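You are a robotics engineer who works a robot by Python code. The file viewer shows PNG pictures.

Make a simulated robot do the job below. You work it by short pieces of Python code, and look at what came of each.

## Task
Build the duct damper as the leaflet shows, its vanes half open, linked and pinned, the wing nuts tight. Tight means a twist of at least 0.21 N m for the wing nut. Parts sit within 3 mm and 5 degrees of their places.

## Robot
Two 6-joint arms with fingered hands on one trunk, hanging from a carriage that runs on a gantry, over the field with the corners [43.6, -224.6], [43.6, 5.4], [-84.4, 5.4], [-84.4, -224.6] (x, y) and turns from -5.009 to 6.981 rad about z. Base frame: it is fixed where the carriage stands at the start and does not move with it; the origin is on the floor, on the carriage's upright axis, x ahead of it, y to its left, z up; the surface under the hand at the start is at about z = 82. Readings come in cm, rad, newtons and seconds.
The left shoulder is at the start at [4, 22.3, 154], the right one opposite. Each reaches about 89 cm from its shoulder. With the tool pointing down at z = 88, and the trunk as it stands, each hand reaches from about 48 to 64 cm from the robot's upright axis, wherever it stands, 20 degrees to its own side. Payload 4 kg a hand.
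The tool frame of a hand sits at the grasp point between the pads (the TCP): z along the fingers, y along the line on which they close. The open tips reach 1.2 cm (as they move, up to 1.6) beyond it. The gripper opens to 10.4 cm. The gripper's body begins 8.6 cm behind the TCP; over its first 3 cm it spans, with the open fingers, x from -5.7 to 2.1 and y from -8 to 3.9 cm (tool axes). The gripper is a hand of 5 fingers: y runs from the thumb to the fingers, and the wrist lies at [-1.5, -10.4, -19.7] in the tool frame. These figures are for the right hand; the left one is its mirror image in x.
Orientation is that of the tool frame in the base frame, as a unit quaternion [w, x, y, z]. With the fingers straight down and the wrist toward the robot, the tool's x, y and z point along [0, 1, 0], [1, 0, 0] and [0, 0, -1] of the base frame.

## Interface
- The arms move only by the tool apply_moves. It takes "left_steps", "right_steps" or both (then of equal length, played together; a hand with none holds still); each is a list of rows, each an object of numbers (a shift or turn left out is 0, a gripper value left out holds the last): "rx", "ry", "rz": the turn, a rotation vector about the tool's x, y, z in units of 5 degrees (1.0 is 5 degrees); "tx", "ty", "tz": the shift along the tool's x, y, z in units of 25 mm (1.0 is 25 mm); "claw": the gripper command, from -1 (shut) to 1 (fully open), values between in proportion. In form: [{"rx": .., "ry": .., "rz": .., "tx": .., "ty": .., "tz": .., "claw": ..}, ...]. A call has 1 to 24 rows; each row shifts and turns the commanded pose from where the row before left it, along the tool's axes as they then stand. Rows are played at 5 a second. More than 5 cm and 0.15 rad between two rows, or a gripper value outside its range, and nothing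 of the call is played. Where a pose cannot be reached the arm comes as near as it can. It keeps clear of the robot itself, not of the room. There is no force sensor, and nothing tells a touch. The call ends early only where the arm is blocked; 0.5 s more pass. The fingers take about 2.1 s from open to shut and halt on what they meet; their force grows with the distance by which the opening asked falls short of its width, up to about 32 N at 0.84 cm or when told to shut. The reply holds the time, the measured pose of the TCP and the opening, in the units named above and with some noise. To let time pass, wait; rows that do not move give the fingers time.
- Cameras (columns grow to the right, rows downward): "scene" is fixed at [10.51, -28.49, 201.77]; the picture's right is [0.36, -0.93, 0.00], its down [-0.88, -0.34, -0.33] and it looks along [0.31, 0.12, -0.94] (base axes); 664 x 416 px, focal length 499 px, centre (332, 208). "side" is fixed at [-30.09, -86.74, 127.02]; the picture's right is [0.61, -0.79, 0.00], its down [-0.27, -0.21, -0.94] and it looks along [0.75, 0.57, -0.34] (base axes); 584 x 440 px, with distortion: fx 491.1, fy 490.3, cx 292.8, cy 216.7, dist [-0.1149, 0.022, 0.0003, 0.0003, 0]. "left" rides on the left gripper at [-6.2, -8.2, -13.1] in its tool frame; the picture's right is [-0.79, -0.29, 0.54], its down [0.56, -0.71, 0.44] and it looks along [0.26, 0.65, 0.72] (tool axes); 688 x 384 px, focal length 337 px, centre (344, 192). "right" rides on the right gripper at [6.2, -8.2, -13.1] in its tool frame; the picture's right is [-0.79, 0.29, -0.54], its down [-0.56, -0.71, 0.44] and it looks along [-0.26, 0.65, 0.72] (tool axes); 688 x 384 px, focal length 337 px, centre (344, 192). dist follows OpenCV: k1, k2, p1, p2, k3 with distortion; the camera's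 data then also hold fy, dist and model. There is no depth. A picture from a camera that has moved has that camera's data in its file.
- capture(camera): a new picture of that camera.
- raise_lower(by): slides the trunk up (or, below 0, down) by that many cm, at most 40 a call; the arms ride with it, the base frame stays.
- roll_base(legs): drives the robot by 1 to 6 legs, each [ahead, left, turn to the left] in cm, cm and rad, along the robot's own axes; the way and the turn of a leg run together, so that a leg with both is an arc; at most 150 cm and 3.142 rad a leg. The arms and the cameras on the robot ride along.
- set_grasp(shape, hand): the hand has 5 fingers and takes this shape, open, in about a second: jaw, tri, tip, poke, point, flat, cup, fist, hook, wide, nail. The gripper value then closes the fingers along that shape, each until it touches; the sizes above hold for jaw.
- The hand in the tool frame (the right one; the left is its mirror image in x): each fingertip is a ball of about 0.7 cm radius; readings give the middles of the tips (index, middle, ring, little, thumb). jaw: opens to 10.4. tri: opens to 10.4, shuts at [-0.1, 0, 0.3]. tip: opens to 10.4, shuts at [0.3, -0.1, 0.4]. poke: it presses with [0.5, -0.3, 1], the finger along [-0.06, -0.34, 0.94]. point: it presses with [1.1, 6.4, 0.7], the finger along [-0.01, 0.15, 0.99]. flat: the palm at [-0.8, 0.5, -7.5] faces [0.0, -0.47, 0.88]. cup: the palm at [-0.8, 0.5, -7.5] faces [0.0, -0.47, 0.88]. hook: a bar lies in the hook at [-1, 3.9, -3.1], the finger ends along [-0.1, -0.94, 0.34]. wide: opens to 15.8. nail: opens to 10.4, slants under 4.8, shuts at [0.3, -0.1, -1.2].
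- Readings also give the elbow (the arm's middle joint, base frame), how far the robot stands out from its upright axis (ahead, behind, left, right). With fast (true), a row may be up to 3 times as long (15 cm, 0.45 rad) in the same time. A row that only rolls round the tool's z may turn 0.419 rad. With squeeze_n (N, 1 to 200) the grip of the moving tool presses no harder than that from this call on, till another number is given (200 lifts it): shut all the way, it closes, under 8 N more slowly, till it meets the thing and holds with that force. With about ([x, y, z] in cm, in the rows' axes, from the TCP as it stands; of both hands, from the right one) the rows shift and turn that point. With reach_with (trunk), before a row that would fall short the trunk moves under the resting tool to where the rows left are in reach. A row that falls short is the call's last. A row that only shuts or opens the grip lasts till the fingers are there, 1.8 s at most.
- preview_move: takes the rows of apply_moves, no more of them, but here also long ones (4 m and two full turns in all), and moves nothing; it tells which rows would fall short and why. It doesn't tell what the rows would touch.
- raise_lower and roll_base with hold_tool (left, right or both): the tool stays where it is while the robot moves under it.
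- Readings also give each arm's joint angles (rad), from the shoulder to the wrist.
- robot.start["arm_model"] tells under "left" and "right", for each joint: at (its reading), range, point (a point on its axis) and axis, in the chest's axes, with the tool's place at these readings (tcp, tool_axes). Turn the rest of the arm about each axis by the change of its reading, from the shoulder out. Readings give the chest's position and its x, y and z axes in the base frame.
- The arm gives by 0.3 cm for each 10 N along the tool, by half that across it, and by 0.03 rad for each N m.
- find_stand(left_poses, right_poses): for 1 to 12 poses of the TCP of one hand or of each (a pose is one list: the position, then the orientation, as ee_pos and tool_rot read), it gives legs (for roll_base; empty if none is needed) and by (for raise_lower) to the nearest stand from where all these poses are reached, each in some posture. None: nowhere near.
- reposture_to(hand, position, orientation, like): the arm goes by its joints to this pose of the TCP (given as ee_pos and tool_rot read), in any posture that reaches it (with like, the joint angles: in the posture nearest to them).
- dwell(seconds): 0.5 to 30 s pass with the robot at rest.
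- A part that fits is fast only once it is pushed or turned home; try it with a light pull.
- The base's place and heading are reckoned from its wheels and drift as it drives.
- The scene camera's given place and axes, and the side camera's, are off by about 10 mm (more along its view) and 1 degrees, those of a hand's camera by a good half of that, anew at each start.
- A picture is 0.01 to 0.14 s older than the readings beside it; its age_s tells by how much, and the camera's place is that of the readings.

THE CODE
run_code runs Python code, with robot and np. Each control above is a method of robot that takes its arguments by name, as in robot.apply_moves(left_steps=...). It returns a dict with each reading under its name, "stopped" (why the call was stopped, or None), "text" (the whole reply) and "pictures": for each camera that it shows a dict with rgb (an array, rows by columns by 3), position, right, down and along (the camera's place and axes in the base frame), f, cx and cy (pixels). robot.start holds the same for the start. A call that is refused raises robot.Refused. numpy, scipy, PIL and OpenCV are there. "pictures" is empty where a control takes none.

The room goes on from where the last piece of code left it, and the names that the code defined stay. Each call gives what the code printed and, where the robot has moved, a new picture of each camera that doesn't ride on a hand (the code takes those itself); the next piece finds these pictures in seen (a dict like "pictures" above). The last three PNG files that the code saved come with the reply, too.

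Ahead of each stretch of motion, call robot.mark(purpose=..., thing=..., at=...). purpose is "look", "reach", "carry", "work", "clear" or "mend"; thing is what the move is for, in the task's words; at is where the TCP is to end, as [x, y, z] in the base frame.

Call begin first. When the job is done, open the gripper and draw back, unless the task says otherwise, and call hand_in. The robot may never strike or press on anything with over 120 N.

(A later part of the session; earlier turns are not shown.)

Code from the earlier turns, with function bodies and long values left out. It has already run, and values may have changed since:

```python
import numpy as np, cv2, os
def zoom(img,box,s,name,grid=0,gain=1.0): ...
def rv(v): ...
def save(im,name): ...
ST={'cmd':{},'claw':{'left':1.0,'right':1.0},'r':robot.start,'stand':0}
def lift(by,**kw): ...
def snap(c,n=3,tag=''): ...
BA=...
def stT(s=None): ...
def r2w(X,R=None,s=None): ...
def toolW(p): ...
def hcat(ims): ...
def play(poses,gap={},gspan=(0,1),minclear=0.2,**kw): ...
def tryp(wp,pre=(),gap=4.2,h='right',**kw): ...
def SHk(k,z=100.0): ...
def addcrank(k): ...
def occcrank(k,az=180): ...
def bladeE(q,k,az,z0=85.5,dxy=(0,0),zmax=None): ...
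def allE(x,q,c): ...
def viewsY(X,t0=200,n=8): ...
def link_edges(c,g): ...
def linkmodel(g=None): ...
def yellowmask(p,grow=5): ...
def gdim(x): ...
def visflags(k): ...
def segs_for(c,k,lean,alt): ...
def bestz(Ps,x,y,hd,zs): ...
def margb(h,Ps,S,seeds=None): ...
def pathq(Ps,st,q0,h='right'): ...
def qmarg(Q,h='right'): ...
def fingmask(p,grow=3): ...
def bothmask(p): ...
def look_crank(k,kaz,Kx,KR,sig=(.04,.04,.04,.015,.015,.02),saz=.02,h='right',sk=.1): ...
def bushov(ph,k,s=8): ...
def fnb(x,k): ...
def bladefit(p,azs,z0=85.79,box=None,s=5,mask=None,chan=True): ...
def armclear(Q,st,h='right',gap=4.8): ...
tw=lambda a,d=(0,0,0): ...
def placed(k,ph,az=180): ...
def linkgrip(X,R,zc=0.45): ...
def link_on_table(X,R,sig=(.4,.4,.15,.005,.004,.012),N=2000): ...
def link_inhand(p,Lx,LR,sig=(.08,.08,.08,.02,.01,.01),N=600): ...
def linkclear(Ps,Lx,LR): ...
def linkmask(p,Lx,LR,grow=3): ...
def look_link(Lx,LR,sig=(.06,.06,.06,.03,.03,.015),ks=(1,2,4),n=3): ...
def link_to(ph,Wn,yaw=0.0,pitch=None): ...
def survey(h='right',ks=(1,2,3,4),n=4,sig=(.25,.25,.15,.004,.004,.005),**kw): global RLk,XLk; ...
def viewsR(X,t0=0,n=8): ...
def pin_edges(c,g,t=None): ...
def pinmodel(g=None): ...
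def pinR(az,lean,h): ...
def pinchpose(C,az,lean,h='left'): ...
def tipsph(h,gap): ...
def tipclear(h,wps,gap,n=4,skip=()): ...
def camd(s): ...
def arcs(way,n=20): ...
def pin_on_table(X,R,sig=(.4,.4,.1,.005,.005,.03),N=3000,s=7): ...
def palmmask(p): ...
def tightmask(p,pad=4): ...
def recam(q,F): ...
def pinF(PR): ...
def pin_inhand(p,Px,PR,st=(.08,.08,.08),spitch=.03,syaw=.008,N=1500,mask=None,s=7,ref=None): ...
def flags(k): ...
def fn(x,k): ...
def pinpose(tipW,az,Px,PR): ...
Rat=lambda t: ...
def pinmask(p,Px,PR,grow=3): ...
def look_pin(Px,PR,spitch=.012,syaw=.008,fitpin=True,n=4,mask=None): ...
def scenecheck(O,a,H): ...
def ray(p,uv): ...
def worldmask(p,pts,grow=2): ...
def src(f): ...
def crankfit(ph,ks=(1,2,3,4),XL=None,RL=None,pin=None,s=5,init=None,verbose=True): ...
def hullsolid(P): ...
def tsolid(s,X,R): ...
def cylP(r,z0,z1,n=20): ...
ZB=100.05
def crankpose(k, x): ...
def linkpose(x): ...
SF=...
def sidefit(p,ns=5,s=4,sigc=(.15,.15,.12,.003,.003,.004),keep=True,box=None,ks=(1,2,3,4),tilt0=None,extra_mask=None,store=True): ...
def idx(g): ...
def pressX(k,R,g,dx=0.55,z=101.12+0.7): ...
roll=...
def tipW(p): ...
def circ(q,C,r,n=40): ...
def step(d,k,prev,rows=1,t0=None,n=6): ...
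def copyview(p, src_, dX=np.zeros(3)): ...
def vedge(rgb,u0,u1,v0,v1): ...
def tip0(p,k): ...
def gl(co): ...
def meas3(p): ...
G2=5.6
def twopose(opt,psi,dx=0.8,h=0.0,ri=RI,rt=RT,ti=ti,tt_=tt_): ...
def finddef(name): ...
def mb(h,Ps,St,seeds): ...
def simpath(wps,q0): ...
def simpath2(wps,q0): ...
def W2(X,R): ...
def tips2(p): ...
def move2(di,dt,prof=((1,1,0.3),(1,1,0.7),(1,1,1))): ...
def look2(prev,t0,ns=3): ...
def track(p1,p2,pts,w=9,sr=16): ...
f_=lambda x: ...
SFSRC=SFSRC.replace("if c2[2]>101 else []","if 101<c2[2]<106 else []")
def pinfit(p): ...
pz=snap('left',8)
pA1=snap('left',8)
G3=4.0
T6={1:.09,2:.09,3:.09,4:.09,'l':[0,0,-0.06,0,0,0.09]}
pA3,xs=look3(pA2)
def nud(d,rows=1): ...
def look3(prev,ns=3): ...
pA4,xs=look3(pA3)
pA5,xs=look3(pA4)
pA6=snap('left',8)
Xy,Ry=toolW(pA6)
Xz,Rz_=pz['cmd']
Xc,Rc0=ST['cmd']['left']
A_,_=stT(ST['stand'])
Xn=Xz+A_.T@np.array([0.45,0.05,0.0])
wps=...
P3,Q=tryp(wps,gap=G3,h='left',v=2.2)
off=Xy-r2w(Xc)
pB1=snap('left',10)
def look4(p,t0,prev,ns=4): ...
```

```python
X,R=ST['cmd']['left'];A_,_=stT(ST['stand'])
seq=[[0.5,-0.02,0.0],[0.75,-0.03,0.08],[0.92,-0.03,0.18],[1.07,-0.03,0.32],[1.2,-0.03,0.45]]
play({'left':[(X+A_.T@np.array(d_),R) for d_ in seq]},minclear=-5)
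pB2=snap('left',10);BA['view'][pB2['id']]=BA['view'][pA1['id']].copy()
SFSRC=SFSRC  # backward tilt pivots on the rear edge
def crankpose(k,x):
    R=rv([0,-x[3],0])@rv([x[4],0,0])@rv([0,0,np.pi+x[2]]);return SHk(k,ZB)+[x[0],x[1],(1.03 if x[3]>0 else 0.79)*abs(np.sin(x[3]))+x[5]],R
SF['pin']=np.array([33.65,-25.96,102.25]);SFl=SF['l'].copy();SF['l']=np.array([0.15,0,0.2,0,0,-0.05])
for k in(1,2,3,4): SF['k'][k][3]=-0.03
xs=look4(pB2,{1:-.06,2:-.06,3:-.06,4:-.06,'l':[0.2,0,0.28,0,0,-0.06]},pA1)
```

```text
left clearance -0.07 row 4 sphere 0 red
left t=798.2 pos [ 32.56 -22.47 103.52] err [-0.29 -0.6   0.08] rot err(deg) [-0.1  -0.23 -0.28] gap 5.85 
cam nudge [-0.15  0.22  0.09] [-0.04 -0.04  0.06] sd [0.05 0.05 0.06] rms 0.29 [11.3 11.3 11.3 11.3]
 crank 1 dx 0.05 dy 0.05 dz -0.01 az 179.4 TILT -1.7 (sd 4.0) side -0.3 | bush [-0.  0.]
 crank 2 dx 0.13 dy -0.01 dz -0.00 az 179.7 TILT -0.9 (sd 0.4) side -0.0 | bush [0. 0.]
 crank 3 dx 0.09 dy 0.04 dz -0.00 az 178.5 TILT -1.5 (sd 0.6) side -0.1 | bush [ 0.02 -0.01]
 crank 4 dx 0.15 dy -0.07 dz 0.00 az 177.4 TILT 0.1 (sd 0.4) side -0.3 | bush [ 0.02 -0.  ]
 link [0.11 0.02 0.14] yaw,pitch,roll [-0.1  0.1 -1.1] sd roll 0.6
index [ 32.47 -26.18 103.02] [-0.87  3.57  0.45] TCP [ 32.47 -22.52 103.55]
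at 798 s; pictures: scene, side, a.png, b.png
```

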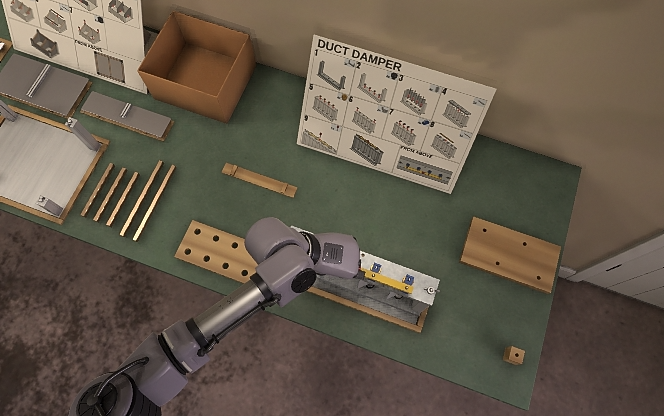

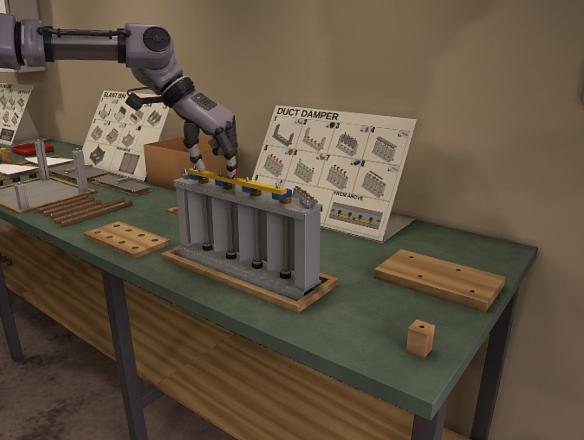

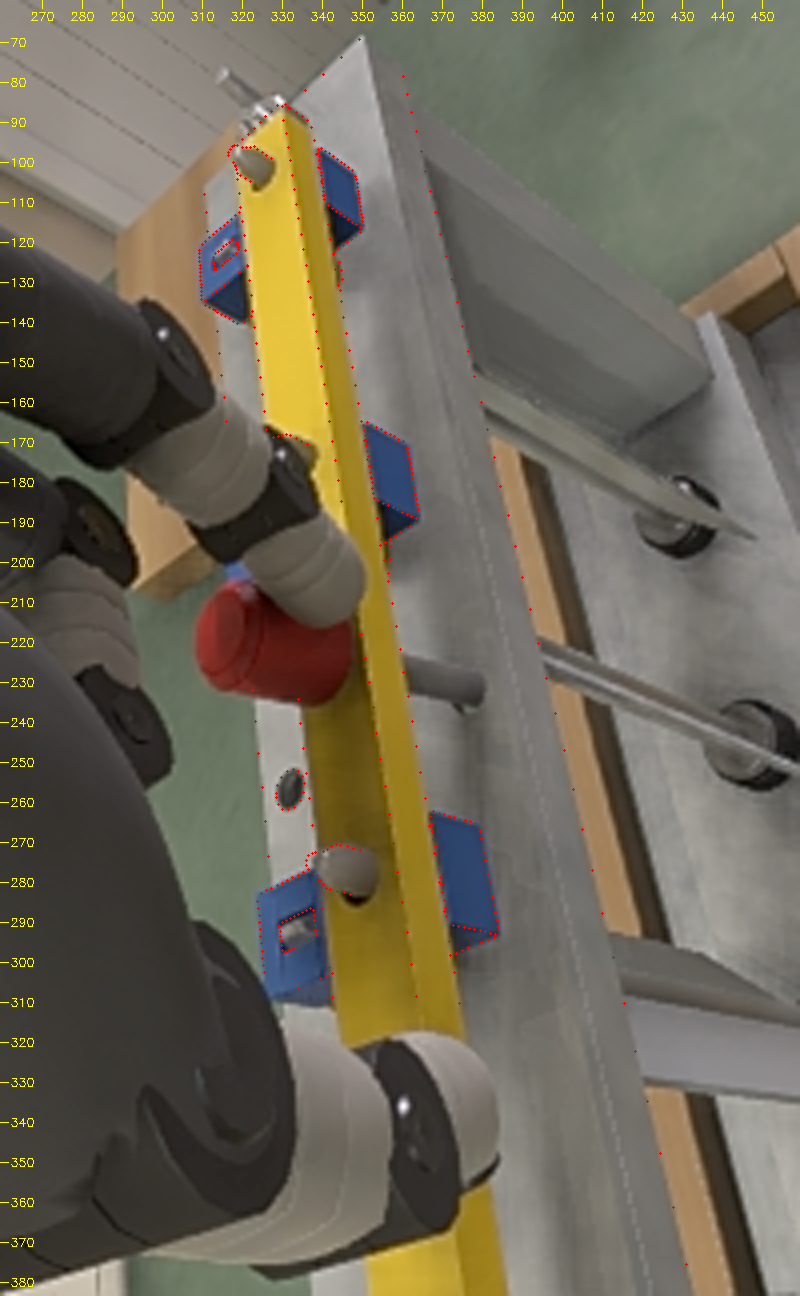

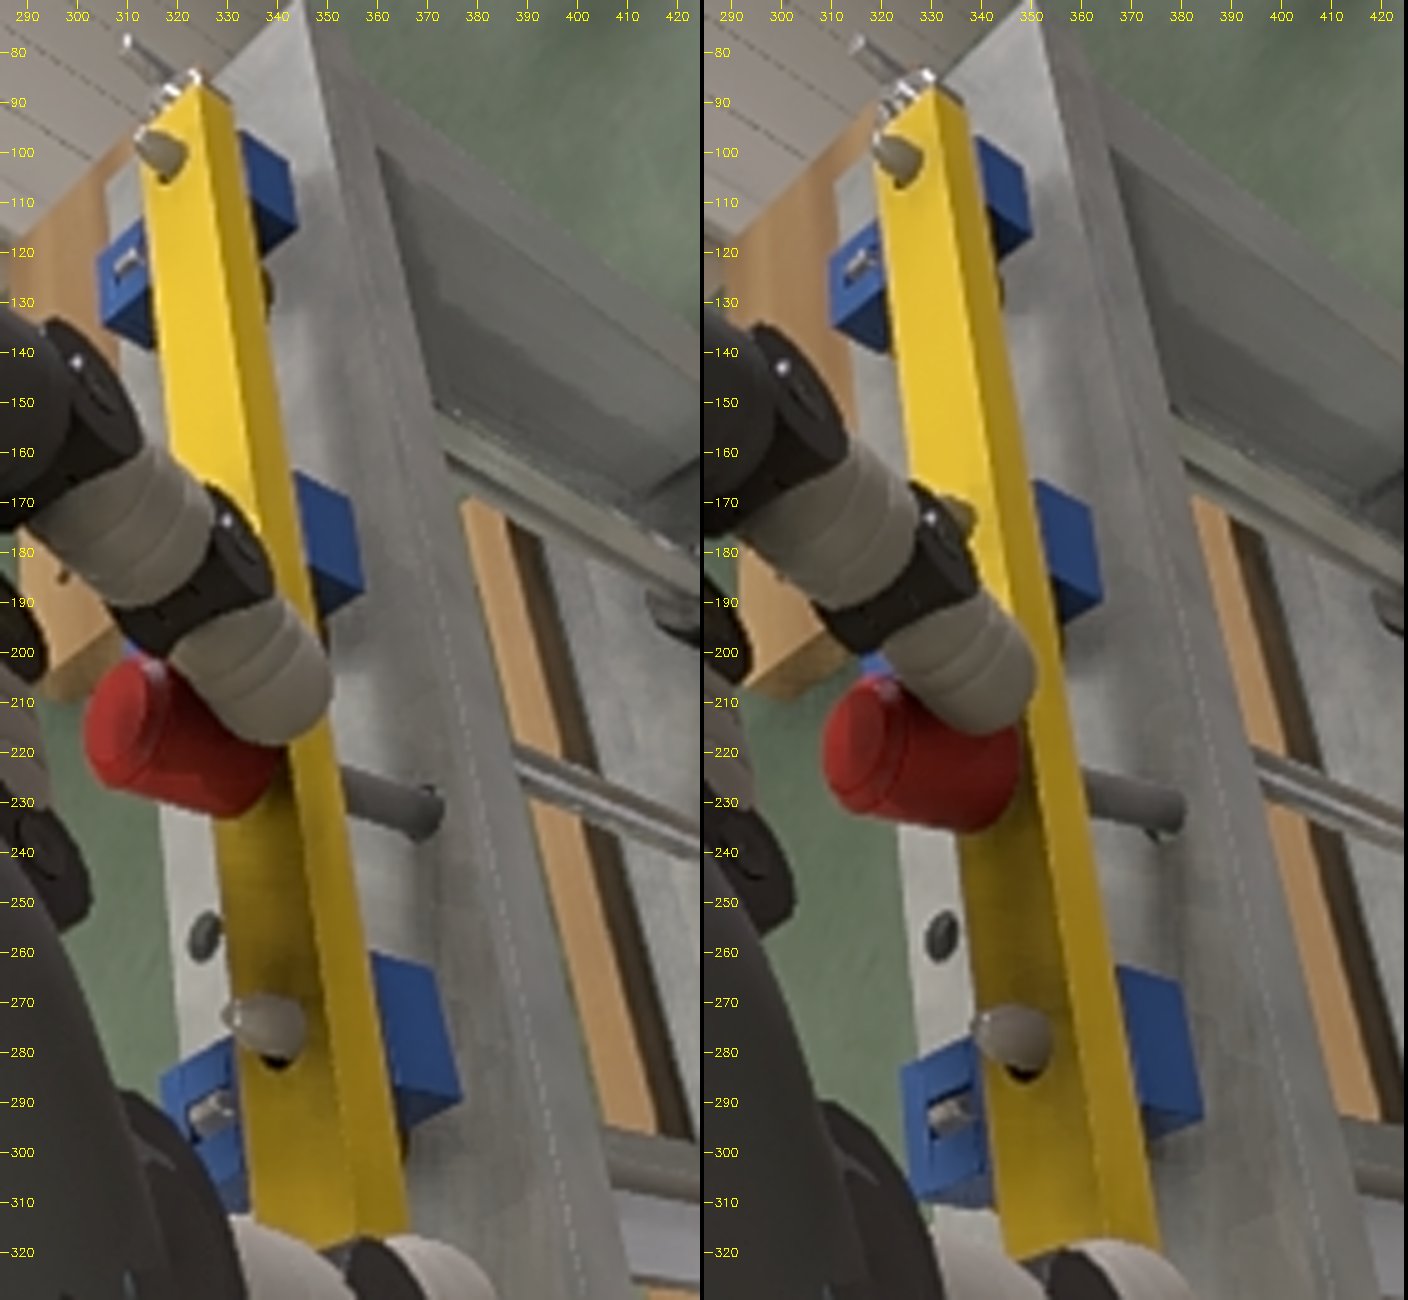

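```python
X,R=ST['cmd']['left']; A_,_=stT(ST['stand'])
print(X, ST['stand'])
seq=[[-0.2,0,-0.1],[-0.45,0,-0.25],[-0.8,0,-0.35],[-1.3,0,-0.2],[-1.3,0,1.3],[-0.7,0,3]]
import inspect
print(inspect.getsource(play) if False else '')
robot.mark(purpose='clear',thing='red pin',at=list(map(float,X+A_.T@np.array(seq[-1]))))
r=play({'left':[(X+A_.T@np.array(d),R) for d in seq]},minclear=-5)
p=snap('left',10); pB3=p
BA['view'][p['id']]=BA['view'][pz['id']].copy()
save(p['rgb'],'pB3.png') if False else None
from PIL import Image
Image.fromarray(p['rgb'].astype(np.uint8)).resize((1376,768),Image.LANCZOS).save('pB3.png')
```

```text
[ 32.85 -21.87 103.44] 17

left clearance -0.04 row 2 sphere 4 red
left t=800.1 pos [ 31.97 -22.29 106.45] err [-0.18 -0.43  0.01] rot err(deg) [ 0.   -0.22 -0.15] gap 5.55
at 800 s; pictures: scene, side, pB3.png
```

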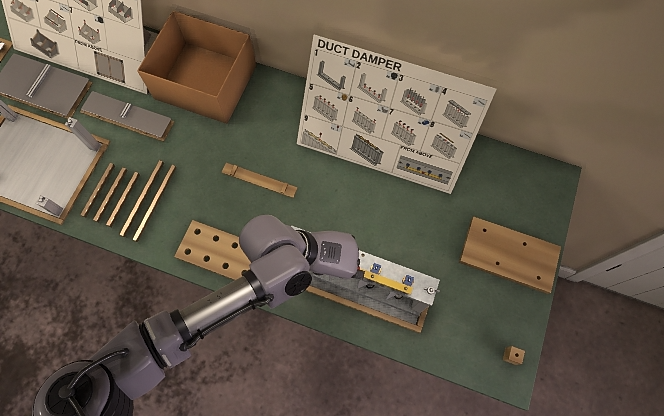

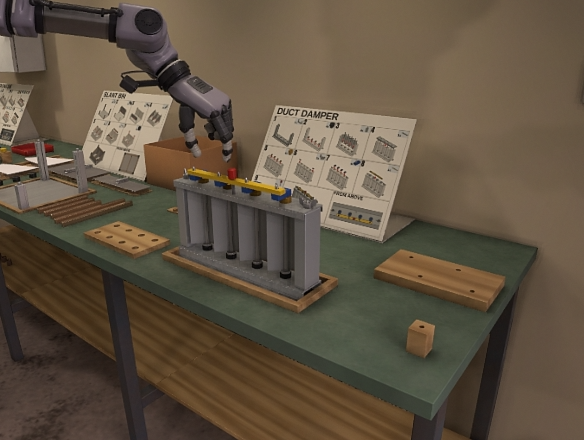

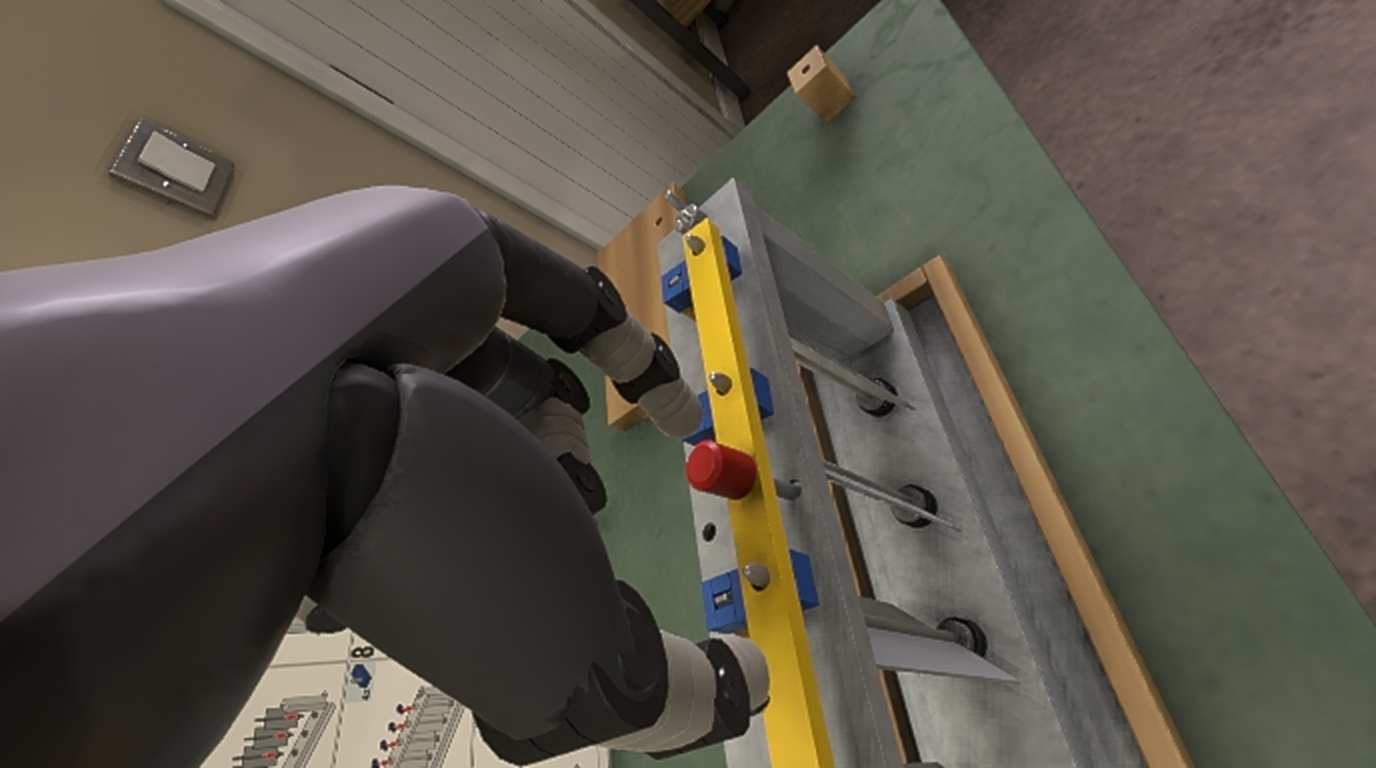

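```python
p=pB3
SF['pin']=np.array([33.33,-25.96,101.87]); SF['l']=SFl.copy() if hasattr(SFl,'copy') else SFl
for k in SF['k']:
    try:
        SF['k'][k][3]=0.06
    except Exception as e: print(e)
o=sidefit(p,ns=4,tilt0=T6,box=(300,60,500,384),sigc=(.2,.2,.15,.003,.003,.004))
o2=pinfit(p)
o3=bladefit(p,{2:137,3:134,4:133})
```

```text
cam nudge [-0.01 -0.11  0.04] [ 0.   -0.06  0.01] sd [0.06 0.06 0.06] rms 0.30 [11.4 11.4 11.4 11.4]
 crank 1 dx 0.05 dy 0.05 dz -0.01 az 179.4 TILT 3.4 (sd 4.0) side -0.3 | bush [-0.  0.]
 crank 2 dx 0.10 dy 0.04 dz -0.01 az 179.3 TILT 3.5 (sd 0.4) side 0.3 | bush [0. 0.]
 crank 3 dx 0.10 dy 0.02 dz -0.00 az 178.2 TILT 3.6 (sd 0.7) side -0.3 | bush [-0. -0.]
 crank 4 dx 0.09 dy -0.06 dz 0.00 az 177.3 TILT 3.1 (sd 0.5) side -0.3 | bush [-0. -0.]
 link [ 0.1   0.03 -0.06] yaw,pitch,roll [0.1 0.1 4.6] sd roll 0.7
pin origin - nominal [ 0.12  0.17 -0.03] lean x 0.5 y 2.3 total 2.4 at channel [0.09 0.05]
shift [-0.29  0.03 -0.04] {2: '137.1+-0.5', 3: '134.1+-0.3', 4: '131.9+-0.4'} rms 0.29
at 800 s; pictures: none, as the robot has not moved
```

```python
X,R=ST['cmd']['left']; A_,b_=stT(ST['stand'])
print(X,A_,b_)
```

```text
[ 32.15 -21.86 106.44] [[ 1.   -0.01  0.  ]
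 [ 0.01  1.    0.  ]
 [ 0.    0.    1.  ]] [-0.51 -0.52  0.  ]
at 800 s; pictures: none, as the robot has not moved
```

```python
X,R=ST['cmd']['left']
wp=[(X+np.array([-0.2*i,0,3.0*i]),R) for i in (1,2,3)]
robot.mark(purpose='clear',thing='duct damper',at=list(map(float,wp[-1][0])))
try:
    print(tryp(wp,gap=10.4,h='left'))
except Exception as e:
    print('tryp',repr(e))
```

```text
left max err 3.70 margins [0.63 0.71 0.66 0.47 1.25 1.75] min|q5| 0.45 max dq 0.65 end [-0.25  1.57  0.    1.85  1.74 -0.68 -0.78]
5 rows
left clearance 3.97 row 0 sphere 0 red
([(array([ 32.06, -21.86, 107.84]), array([[ 0.96,  0.2 ,  0.21],
       [ 0.21, -0.98,  0.01],
       [ 0.21,  0.03, -0.98]])), (array([ 31.89, -21.86, 110.37]), array([[ 0.96,  0.2 ,  0.21],
       [ 0.21, -0.98,  0.01],
       [ 0.21,  0.03, -0.98]])), (array([ 31.72, -21.86, 112.91]), array([[ 0.96,  0.2 ,  0.21],
       [ 0.21, -0.98,  0.01],
       [ 0.21,  0.03, -0.98]])), (array([ 31.6 , -21.86, 114.68]), array([[ 0.96,  0.2 ,  0.21],
       [ 0.21, -0.98,  0.01],
       [ 0.21,  0.03, -0.98]])), (array([ 31.55, -21.86, 115.44]), array([[ 0.96,  0.2 ,  0.21],
       [ 0.21, -0.98,  0.01],
       [ 0.21,  0.03, -0.98]]))], array([[-0.25,  1.37,  0.  ,  1.75,  1.75, -0.75, -1.  ],
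       [-0.47,  1.71,  0.  ,  1.75,  2.21, -0.49, -1.19],
       [-0.52,  1.86,  0.  ,  1.74,  2.39, -0.45, -1.25],
       [-0.26,  1.54,  0.  ,  1.84,  1.74, -0.69, -0.81],
       [-0.25,  1.57,  0.  ,  1.85,  1.74, -0.68, -0.78]]))
at 800 s; pictures: none, as the robot has not moved
```

```python
robot.mark(purpose='clear',thing='duct damper',at=[32.0,-22.3,115.4])
r=lift(9)
print(r['text'] if isinstance(r,dict) and 'text' in r else r)
```

```text
left t=801.7 pos [ 31.88 -22.52 115.22] err [-0.27 -0.66 -0.22] rot err(deg) [ 0.   -0.22 -0.15] gap 5.55 
right t=801.7 pos [-37.18 -93.03 100.37] err [ 0.04  0.09 -0.08] rot err(deg) [ 0.08 -0.47 -0.49] gap 3.3 
clock: 801.7
left_ee_pos: [31.88, -22.52, 115.22]
left_tool_rot: [0.005, 0.989, 0.102, 0.109]
left_finger_gap: 5.55
left_shape: tip
left_fingertips: [[-0.91, 3.46, 0.42], [0.99, -0.36, -4.78], [2.55, -0.71, -5.51], [4.24, -0.94, -6.24], [-0.12, -3.66, 0.32]]
left_joint angles: [-0.209, 1.281, 0.0, 1.745, 1.658, -0.801, -0.984]
left_elbow: [-2.11, -0.99, 142.73]
right_ee_pos: [-37.18, -93.03, 100.37]
right_tool_rot: [0.017, 1.0, 0.008, -0.008]
right_finger_gap: 3.3
right_shape: tri
right_fingertips: [[0.77, 2.36, 0.37], [-0.96, 2.48, 0.39], [-2.57, -0.77, -5.6], [-4.14, -0.99, -6.23], [-0.04, -2.49, 0.3]]
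right_joint angles: [-0.902, 0.326, 0.0, 2.091, -0.532, -1.077, 1.583]
right_elbow: [-64.7, -68.48, 130.58]
trunk travel left (down, up): [-70.4, 9.6]
robot x, y, heading: [-32.09, -47.98, -0.476]
stands out: [49.8, 27.0, 63.6, 48.8]
chest position: [-31.85, -47.61, 153.11]
chest axes: [[0.8879, -0.4601, 0.0], [0.4601, 0.8879, 0.0], [0.0, 0.0, 1.0]]
at 802 s; pictures: scene, side
```

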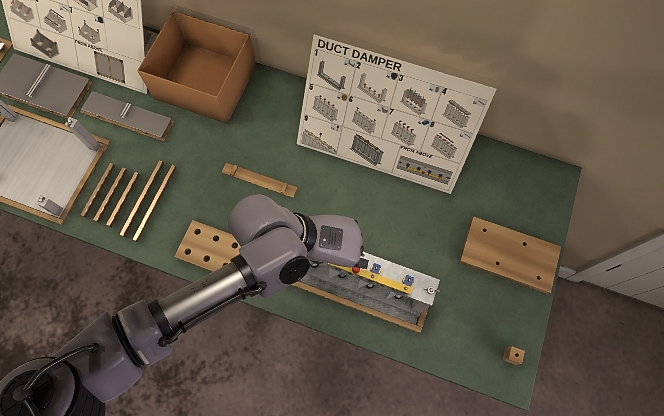

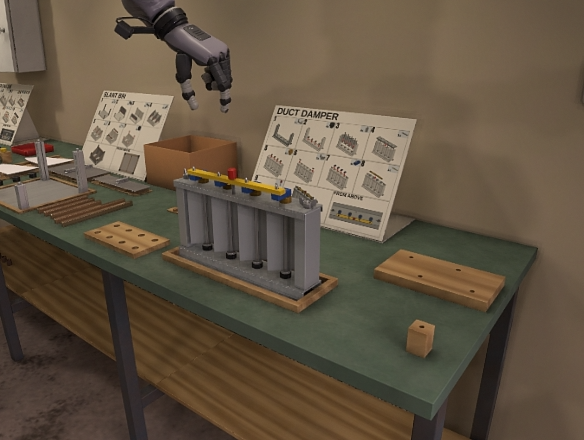

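```python
p=snap('left',6); pE=p
Image.fromarray(p['rgb'].astype(np.uint8)).resize((1376,768),Image.LANCZOS).save('pE.png')
robot.mark(purpose='clear',thing='duct damper',at=[12.0,-22.5,115.2])
r=robot.apply_moves(left_steps=[{'claw':1.0}],right_steps=[{'claw':1.0}])
print(r['stopped'], r['left_finger_gap'], r['right_finger_gap'])
r=roll(-52,-48,-0.476) if False else None
import inspect
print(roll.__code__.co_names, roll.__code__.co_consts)
```

```text
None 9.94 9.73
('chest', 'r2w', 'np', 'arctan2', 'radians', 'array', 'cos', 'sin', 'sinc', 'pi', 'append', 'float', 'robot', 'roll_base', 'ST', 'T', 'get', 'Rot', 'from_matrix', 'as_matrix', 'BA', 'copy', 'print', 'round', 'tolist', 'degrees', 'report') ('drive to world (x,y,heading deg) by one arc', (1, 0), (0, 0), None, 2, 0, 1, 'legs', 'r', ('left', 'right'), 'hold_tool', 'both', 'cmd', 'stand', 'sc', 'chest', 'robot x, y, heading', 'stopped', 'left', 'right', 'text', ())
at 807 s; pictures: scene, side, pE.png
```

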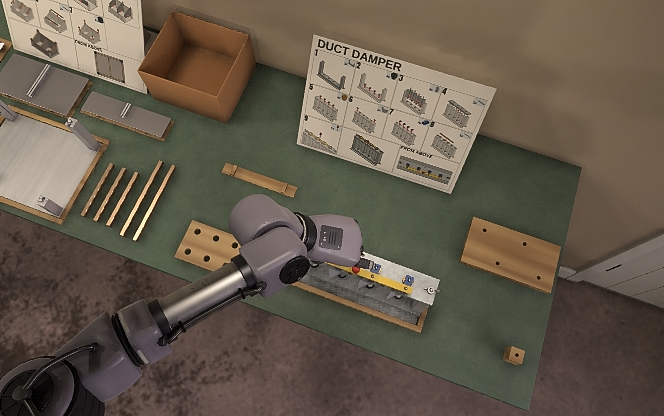

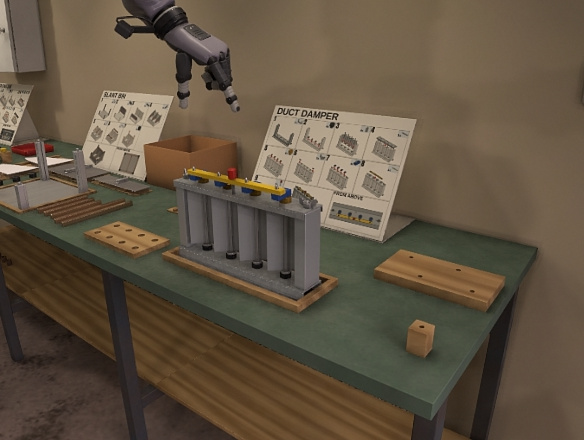

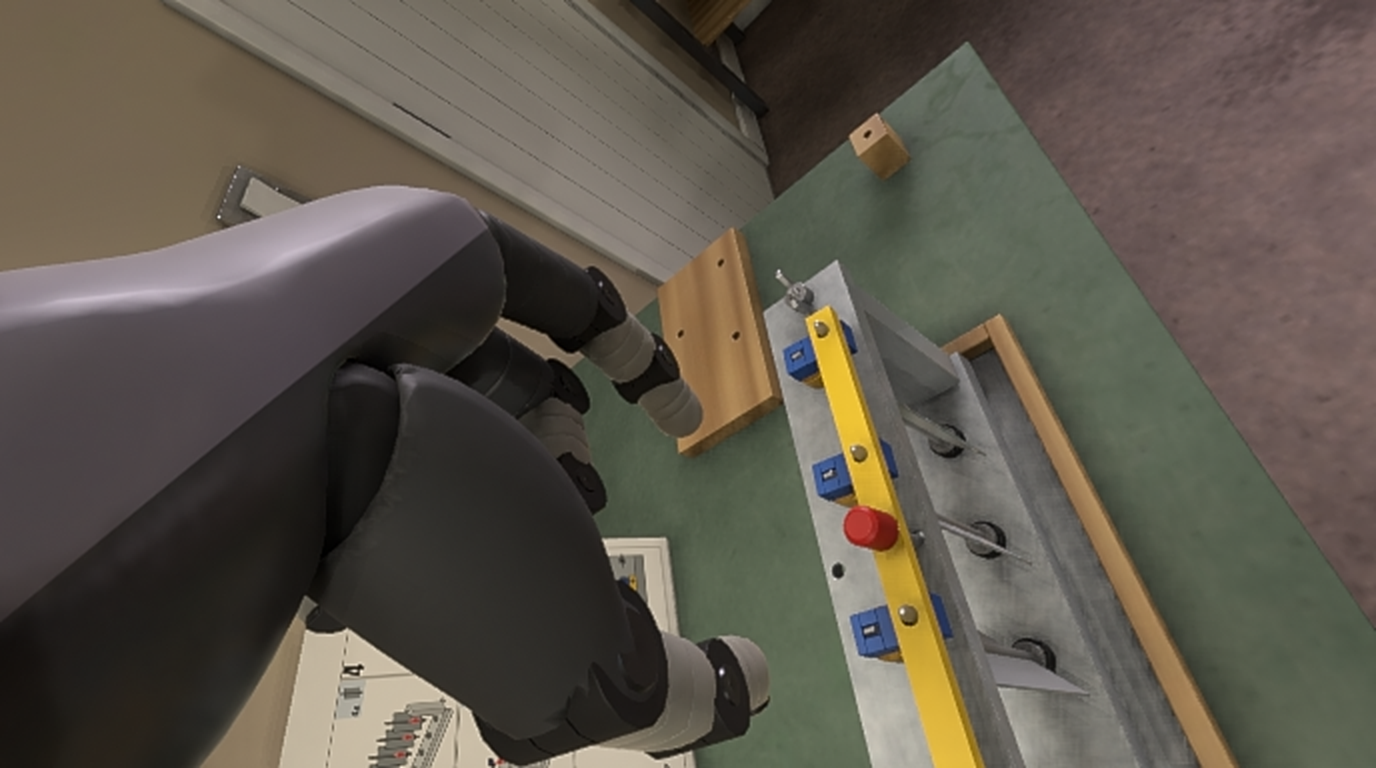

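```python
robot.mark(purpose='clear',thing='duct damper',at=[10.0,-22.5,115.2])
r=roll(-54,-48,-27.3)
def avg(c,n=8):
    a=[robot.capture(camera=c)['pictures'][c]['rgb'].astype(float) for _ in range(n)]
    return np.mean(a,0)
s_=avg('scene'); d_=avg('side')
Image.fromarray(s_[200:345,265:455].astype(np.uint8)).resize((190*6,145*6),Image.LANCZOS).save('f_scene.png')
Image.fromarray(d_[150:320,150:350].astype(np.uint8)).resize((200*6,170*6),Image.LANCZOS).save('f_side.png')
l_=avg('left',6)
Image.fromarray(l_.astype(np.uint8)).resize((1376,768),Image.LANCZOS).save('f_left.png')
```

```text
legs [[-20.06, -9.62, -0.01]] chest [-54.34 -46.37 153.  ] -28.04 [-54.25, -46.32, -0.485] None
left t=809.0 pos [  9.58 -21.85 115.38] err [-0.36 -0.5   0.06] rot err(deg) [-0.04 -0.25 -0.2 ] gap 9.94 
right t=809.0 pos [-60.27 -91.63 100.33] err [-0.03  0.19 -0.01] rot err(deg) [ 0.07 -0.49 -0.41] gap 9.73
at 813 s; pictures: scene, side, f_scene.png, f_side.png, f_left.png
```

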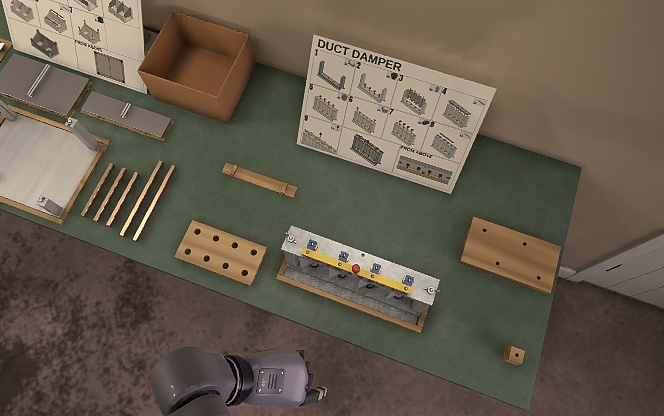

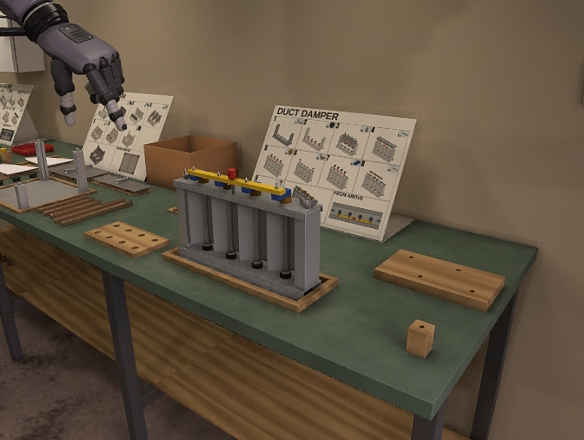

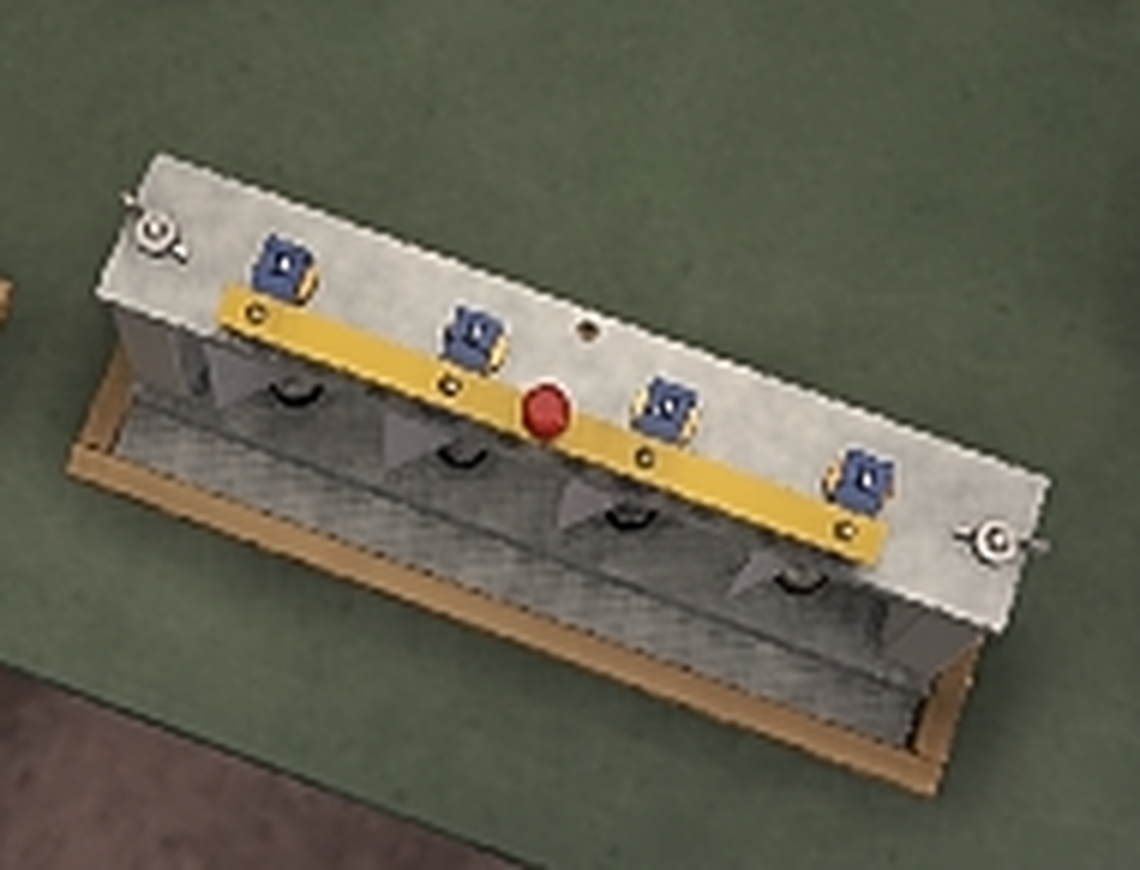

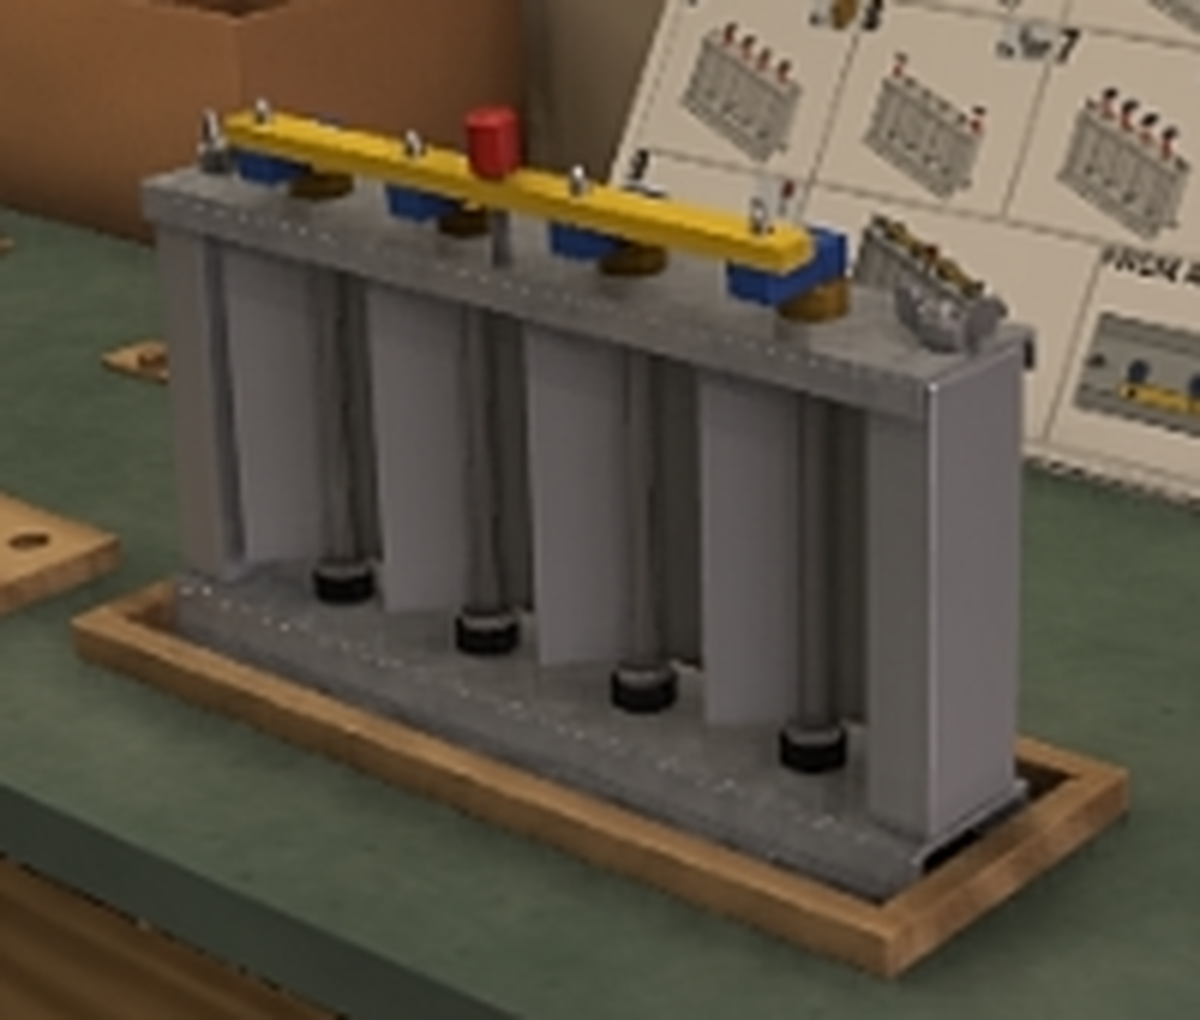

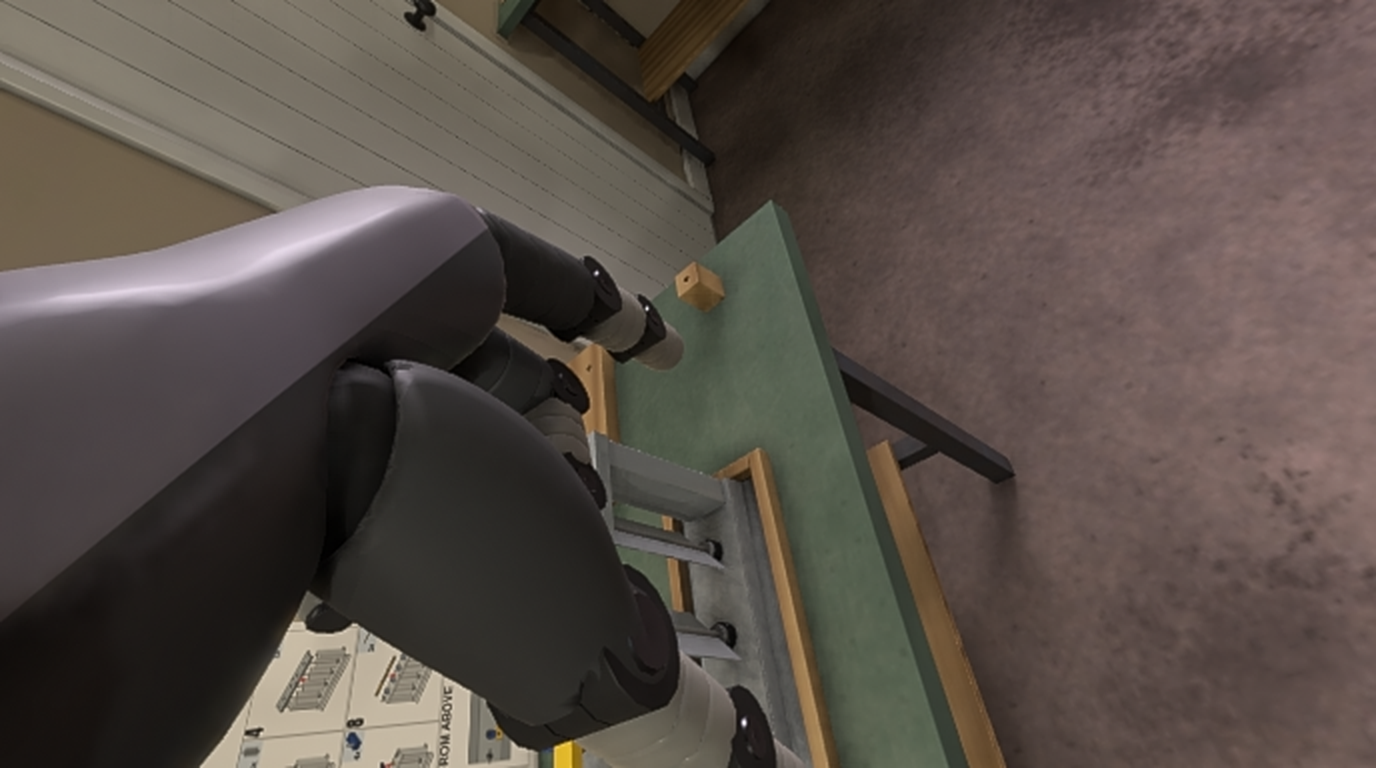

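```python
Image.fromarray(s_[30:200,290:500].astype(np.uint8)).resize((210*6,170*6),Image.LANCZOS).save('f_leaf.png')
s0=robot.start['pictures']['scene']['rgb']; d0=robot.start['pictures']['side']['rgb']
Image.fromarray(np.vstack([s0,s_.astype(np.uint8)])).resize((664*3//2,416*3),Image.LANCZOS).save('f_cmp.png')
Image.fromarray(d_[100:245,245:425].astype(np.uint8)).resize((180*7,145*7),Image.LANCZOS).save('f_leaf2.png')
```

```text
at 813 s; pictures: f_leaf.png, f_cmp.png, f_leaf2.png
```

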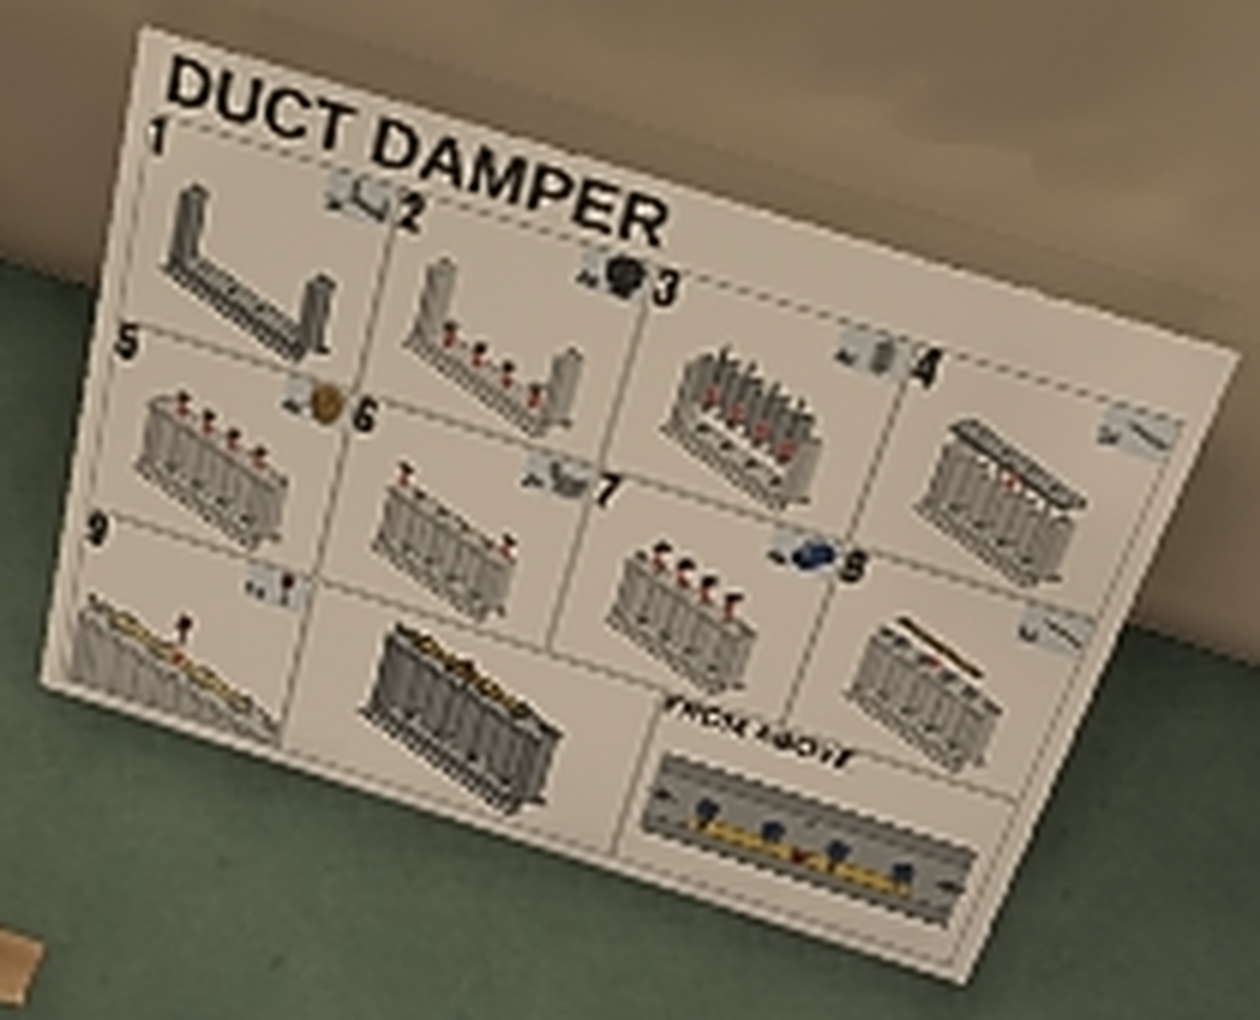

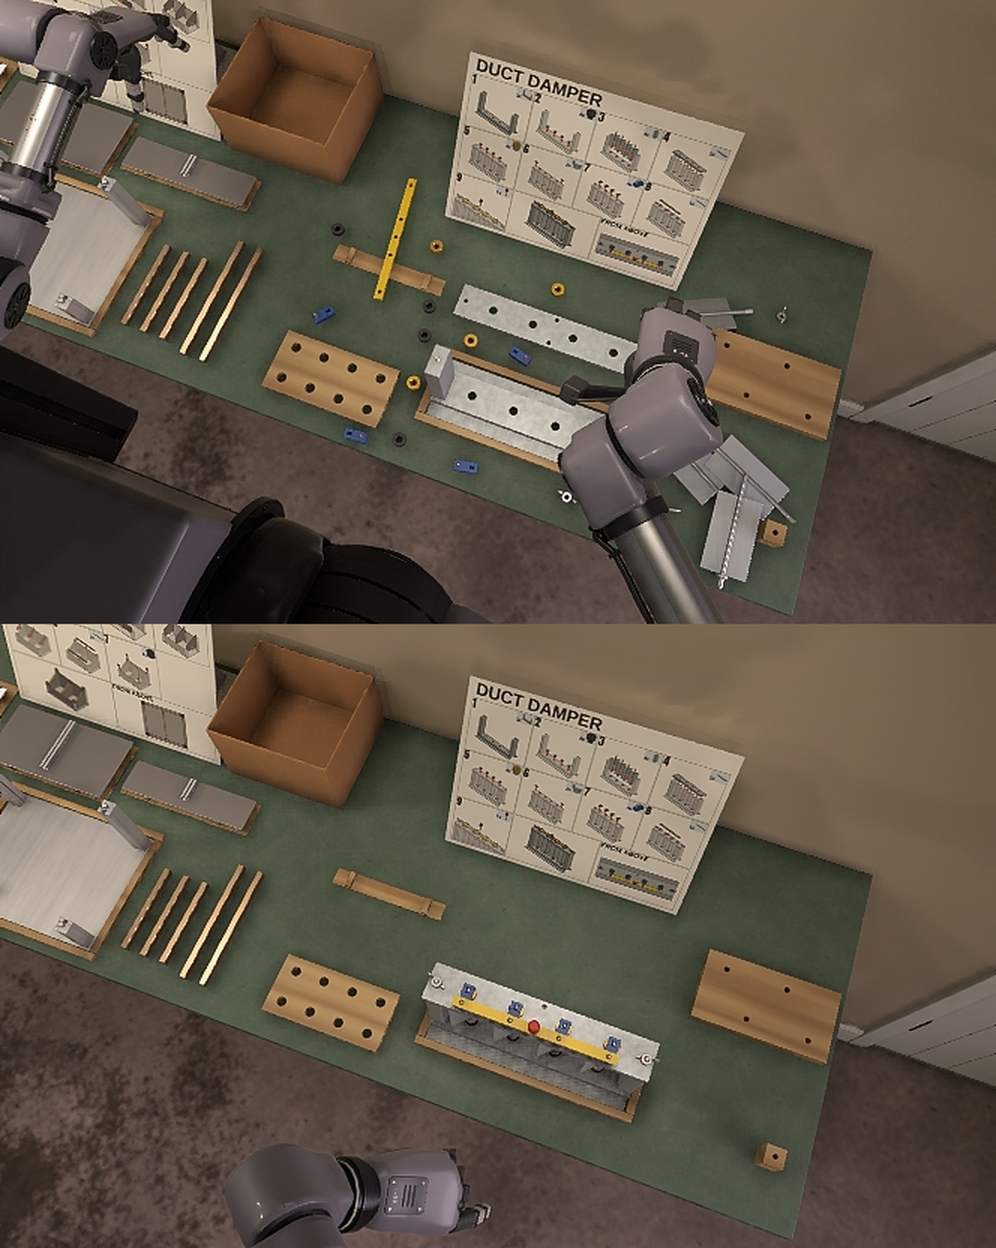

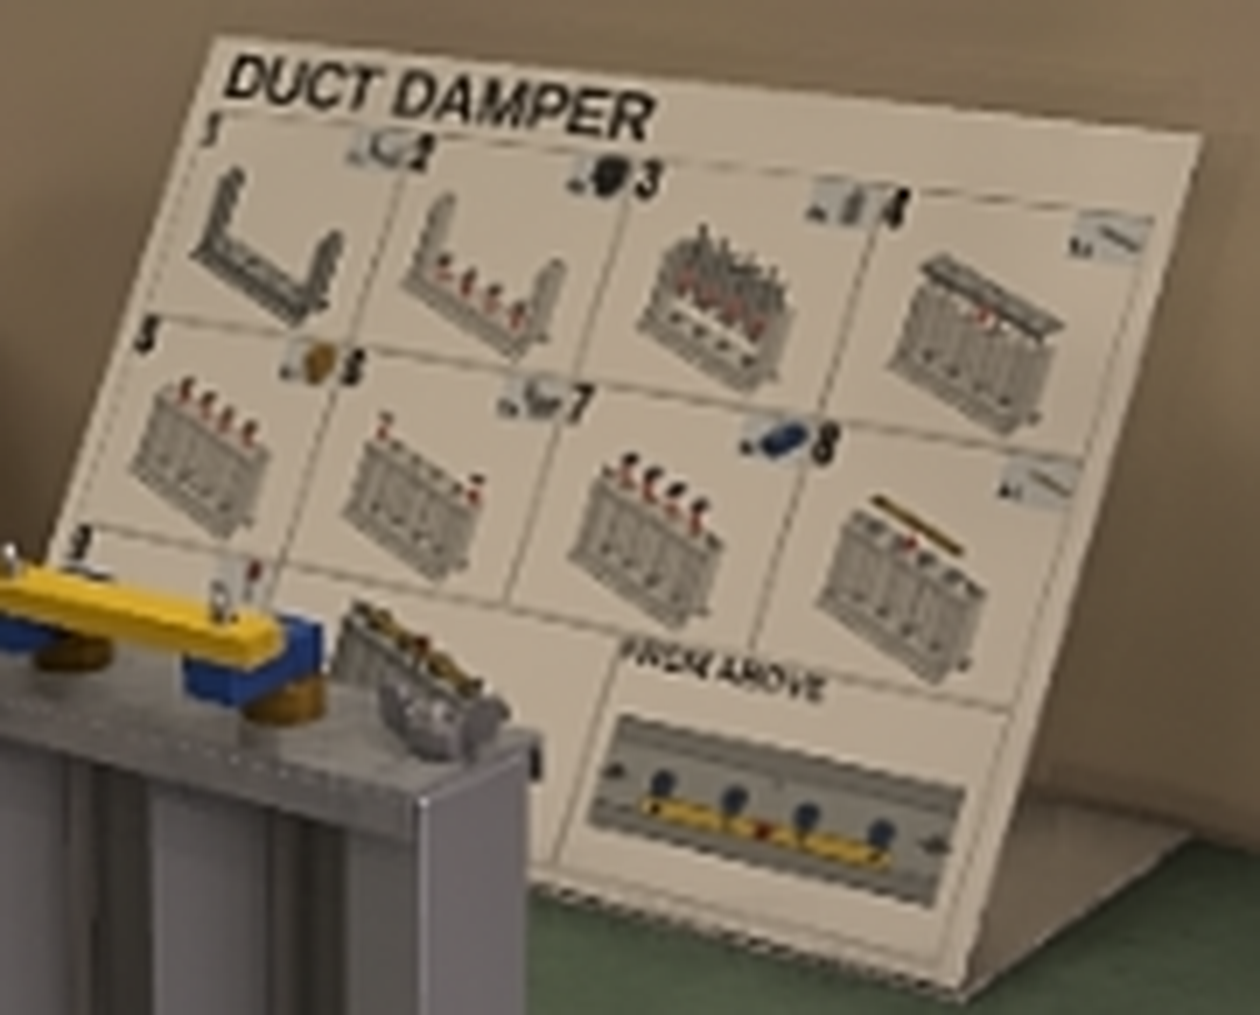

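Request:
hand_in()

```text
Handed in.
```

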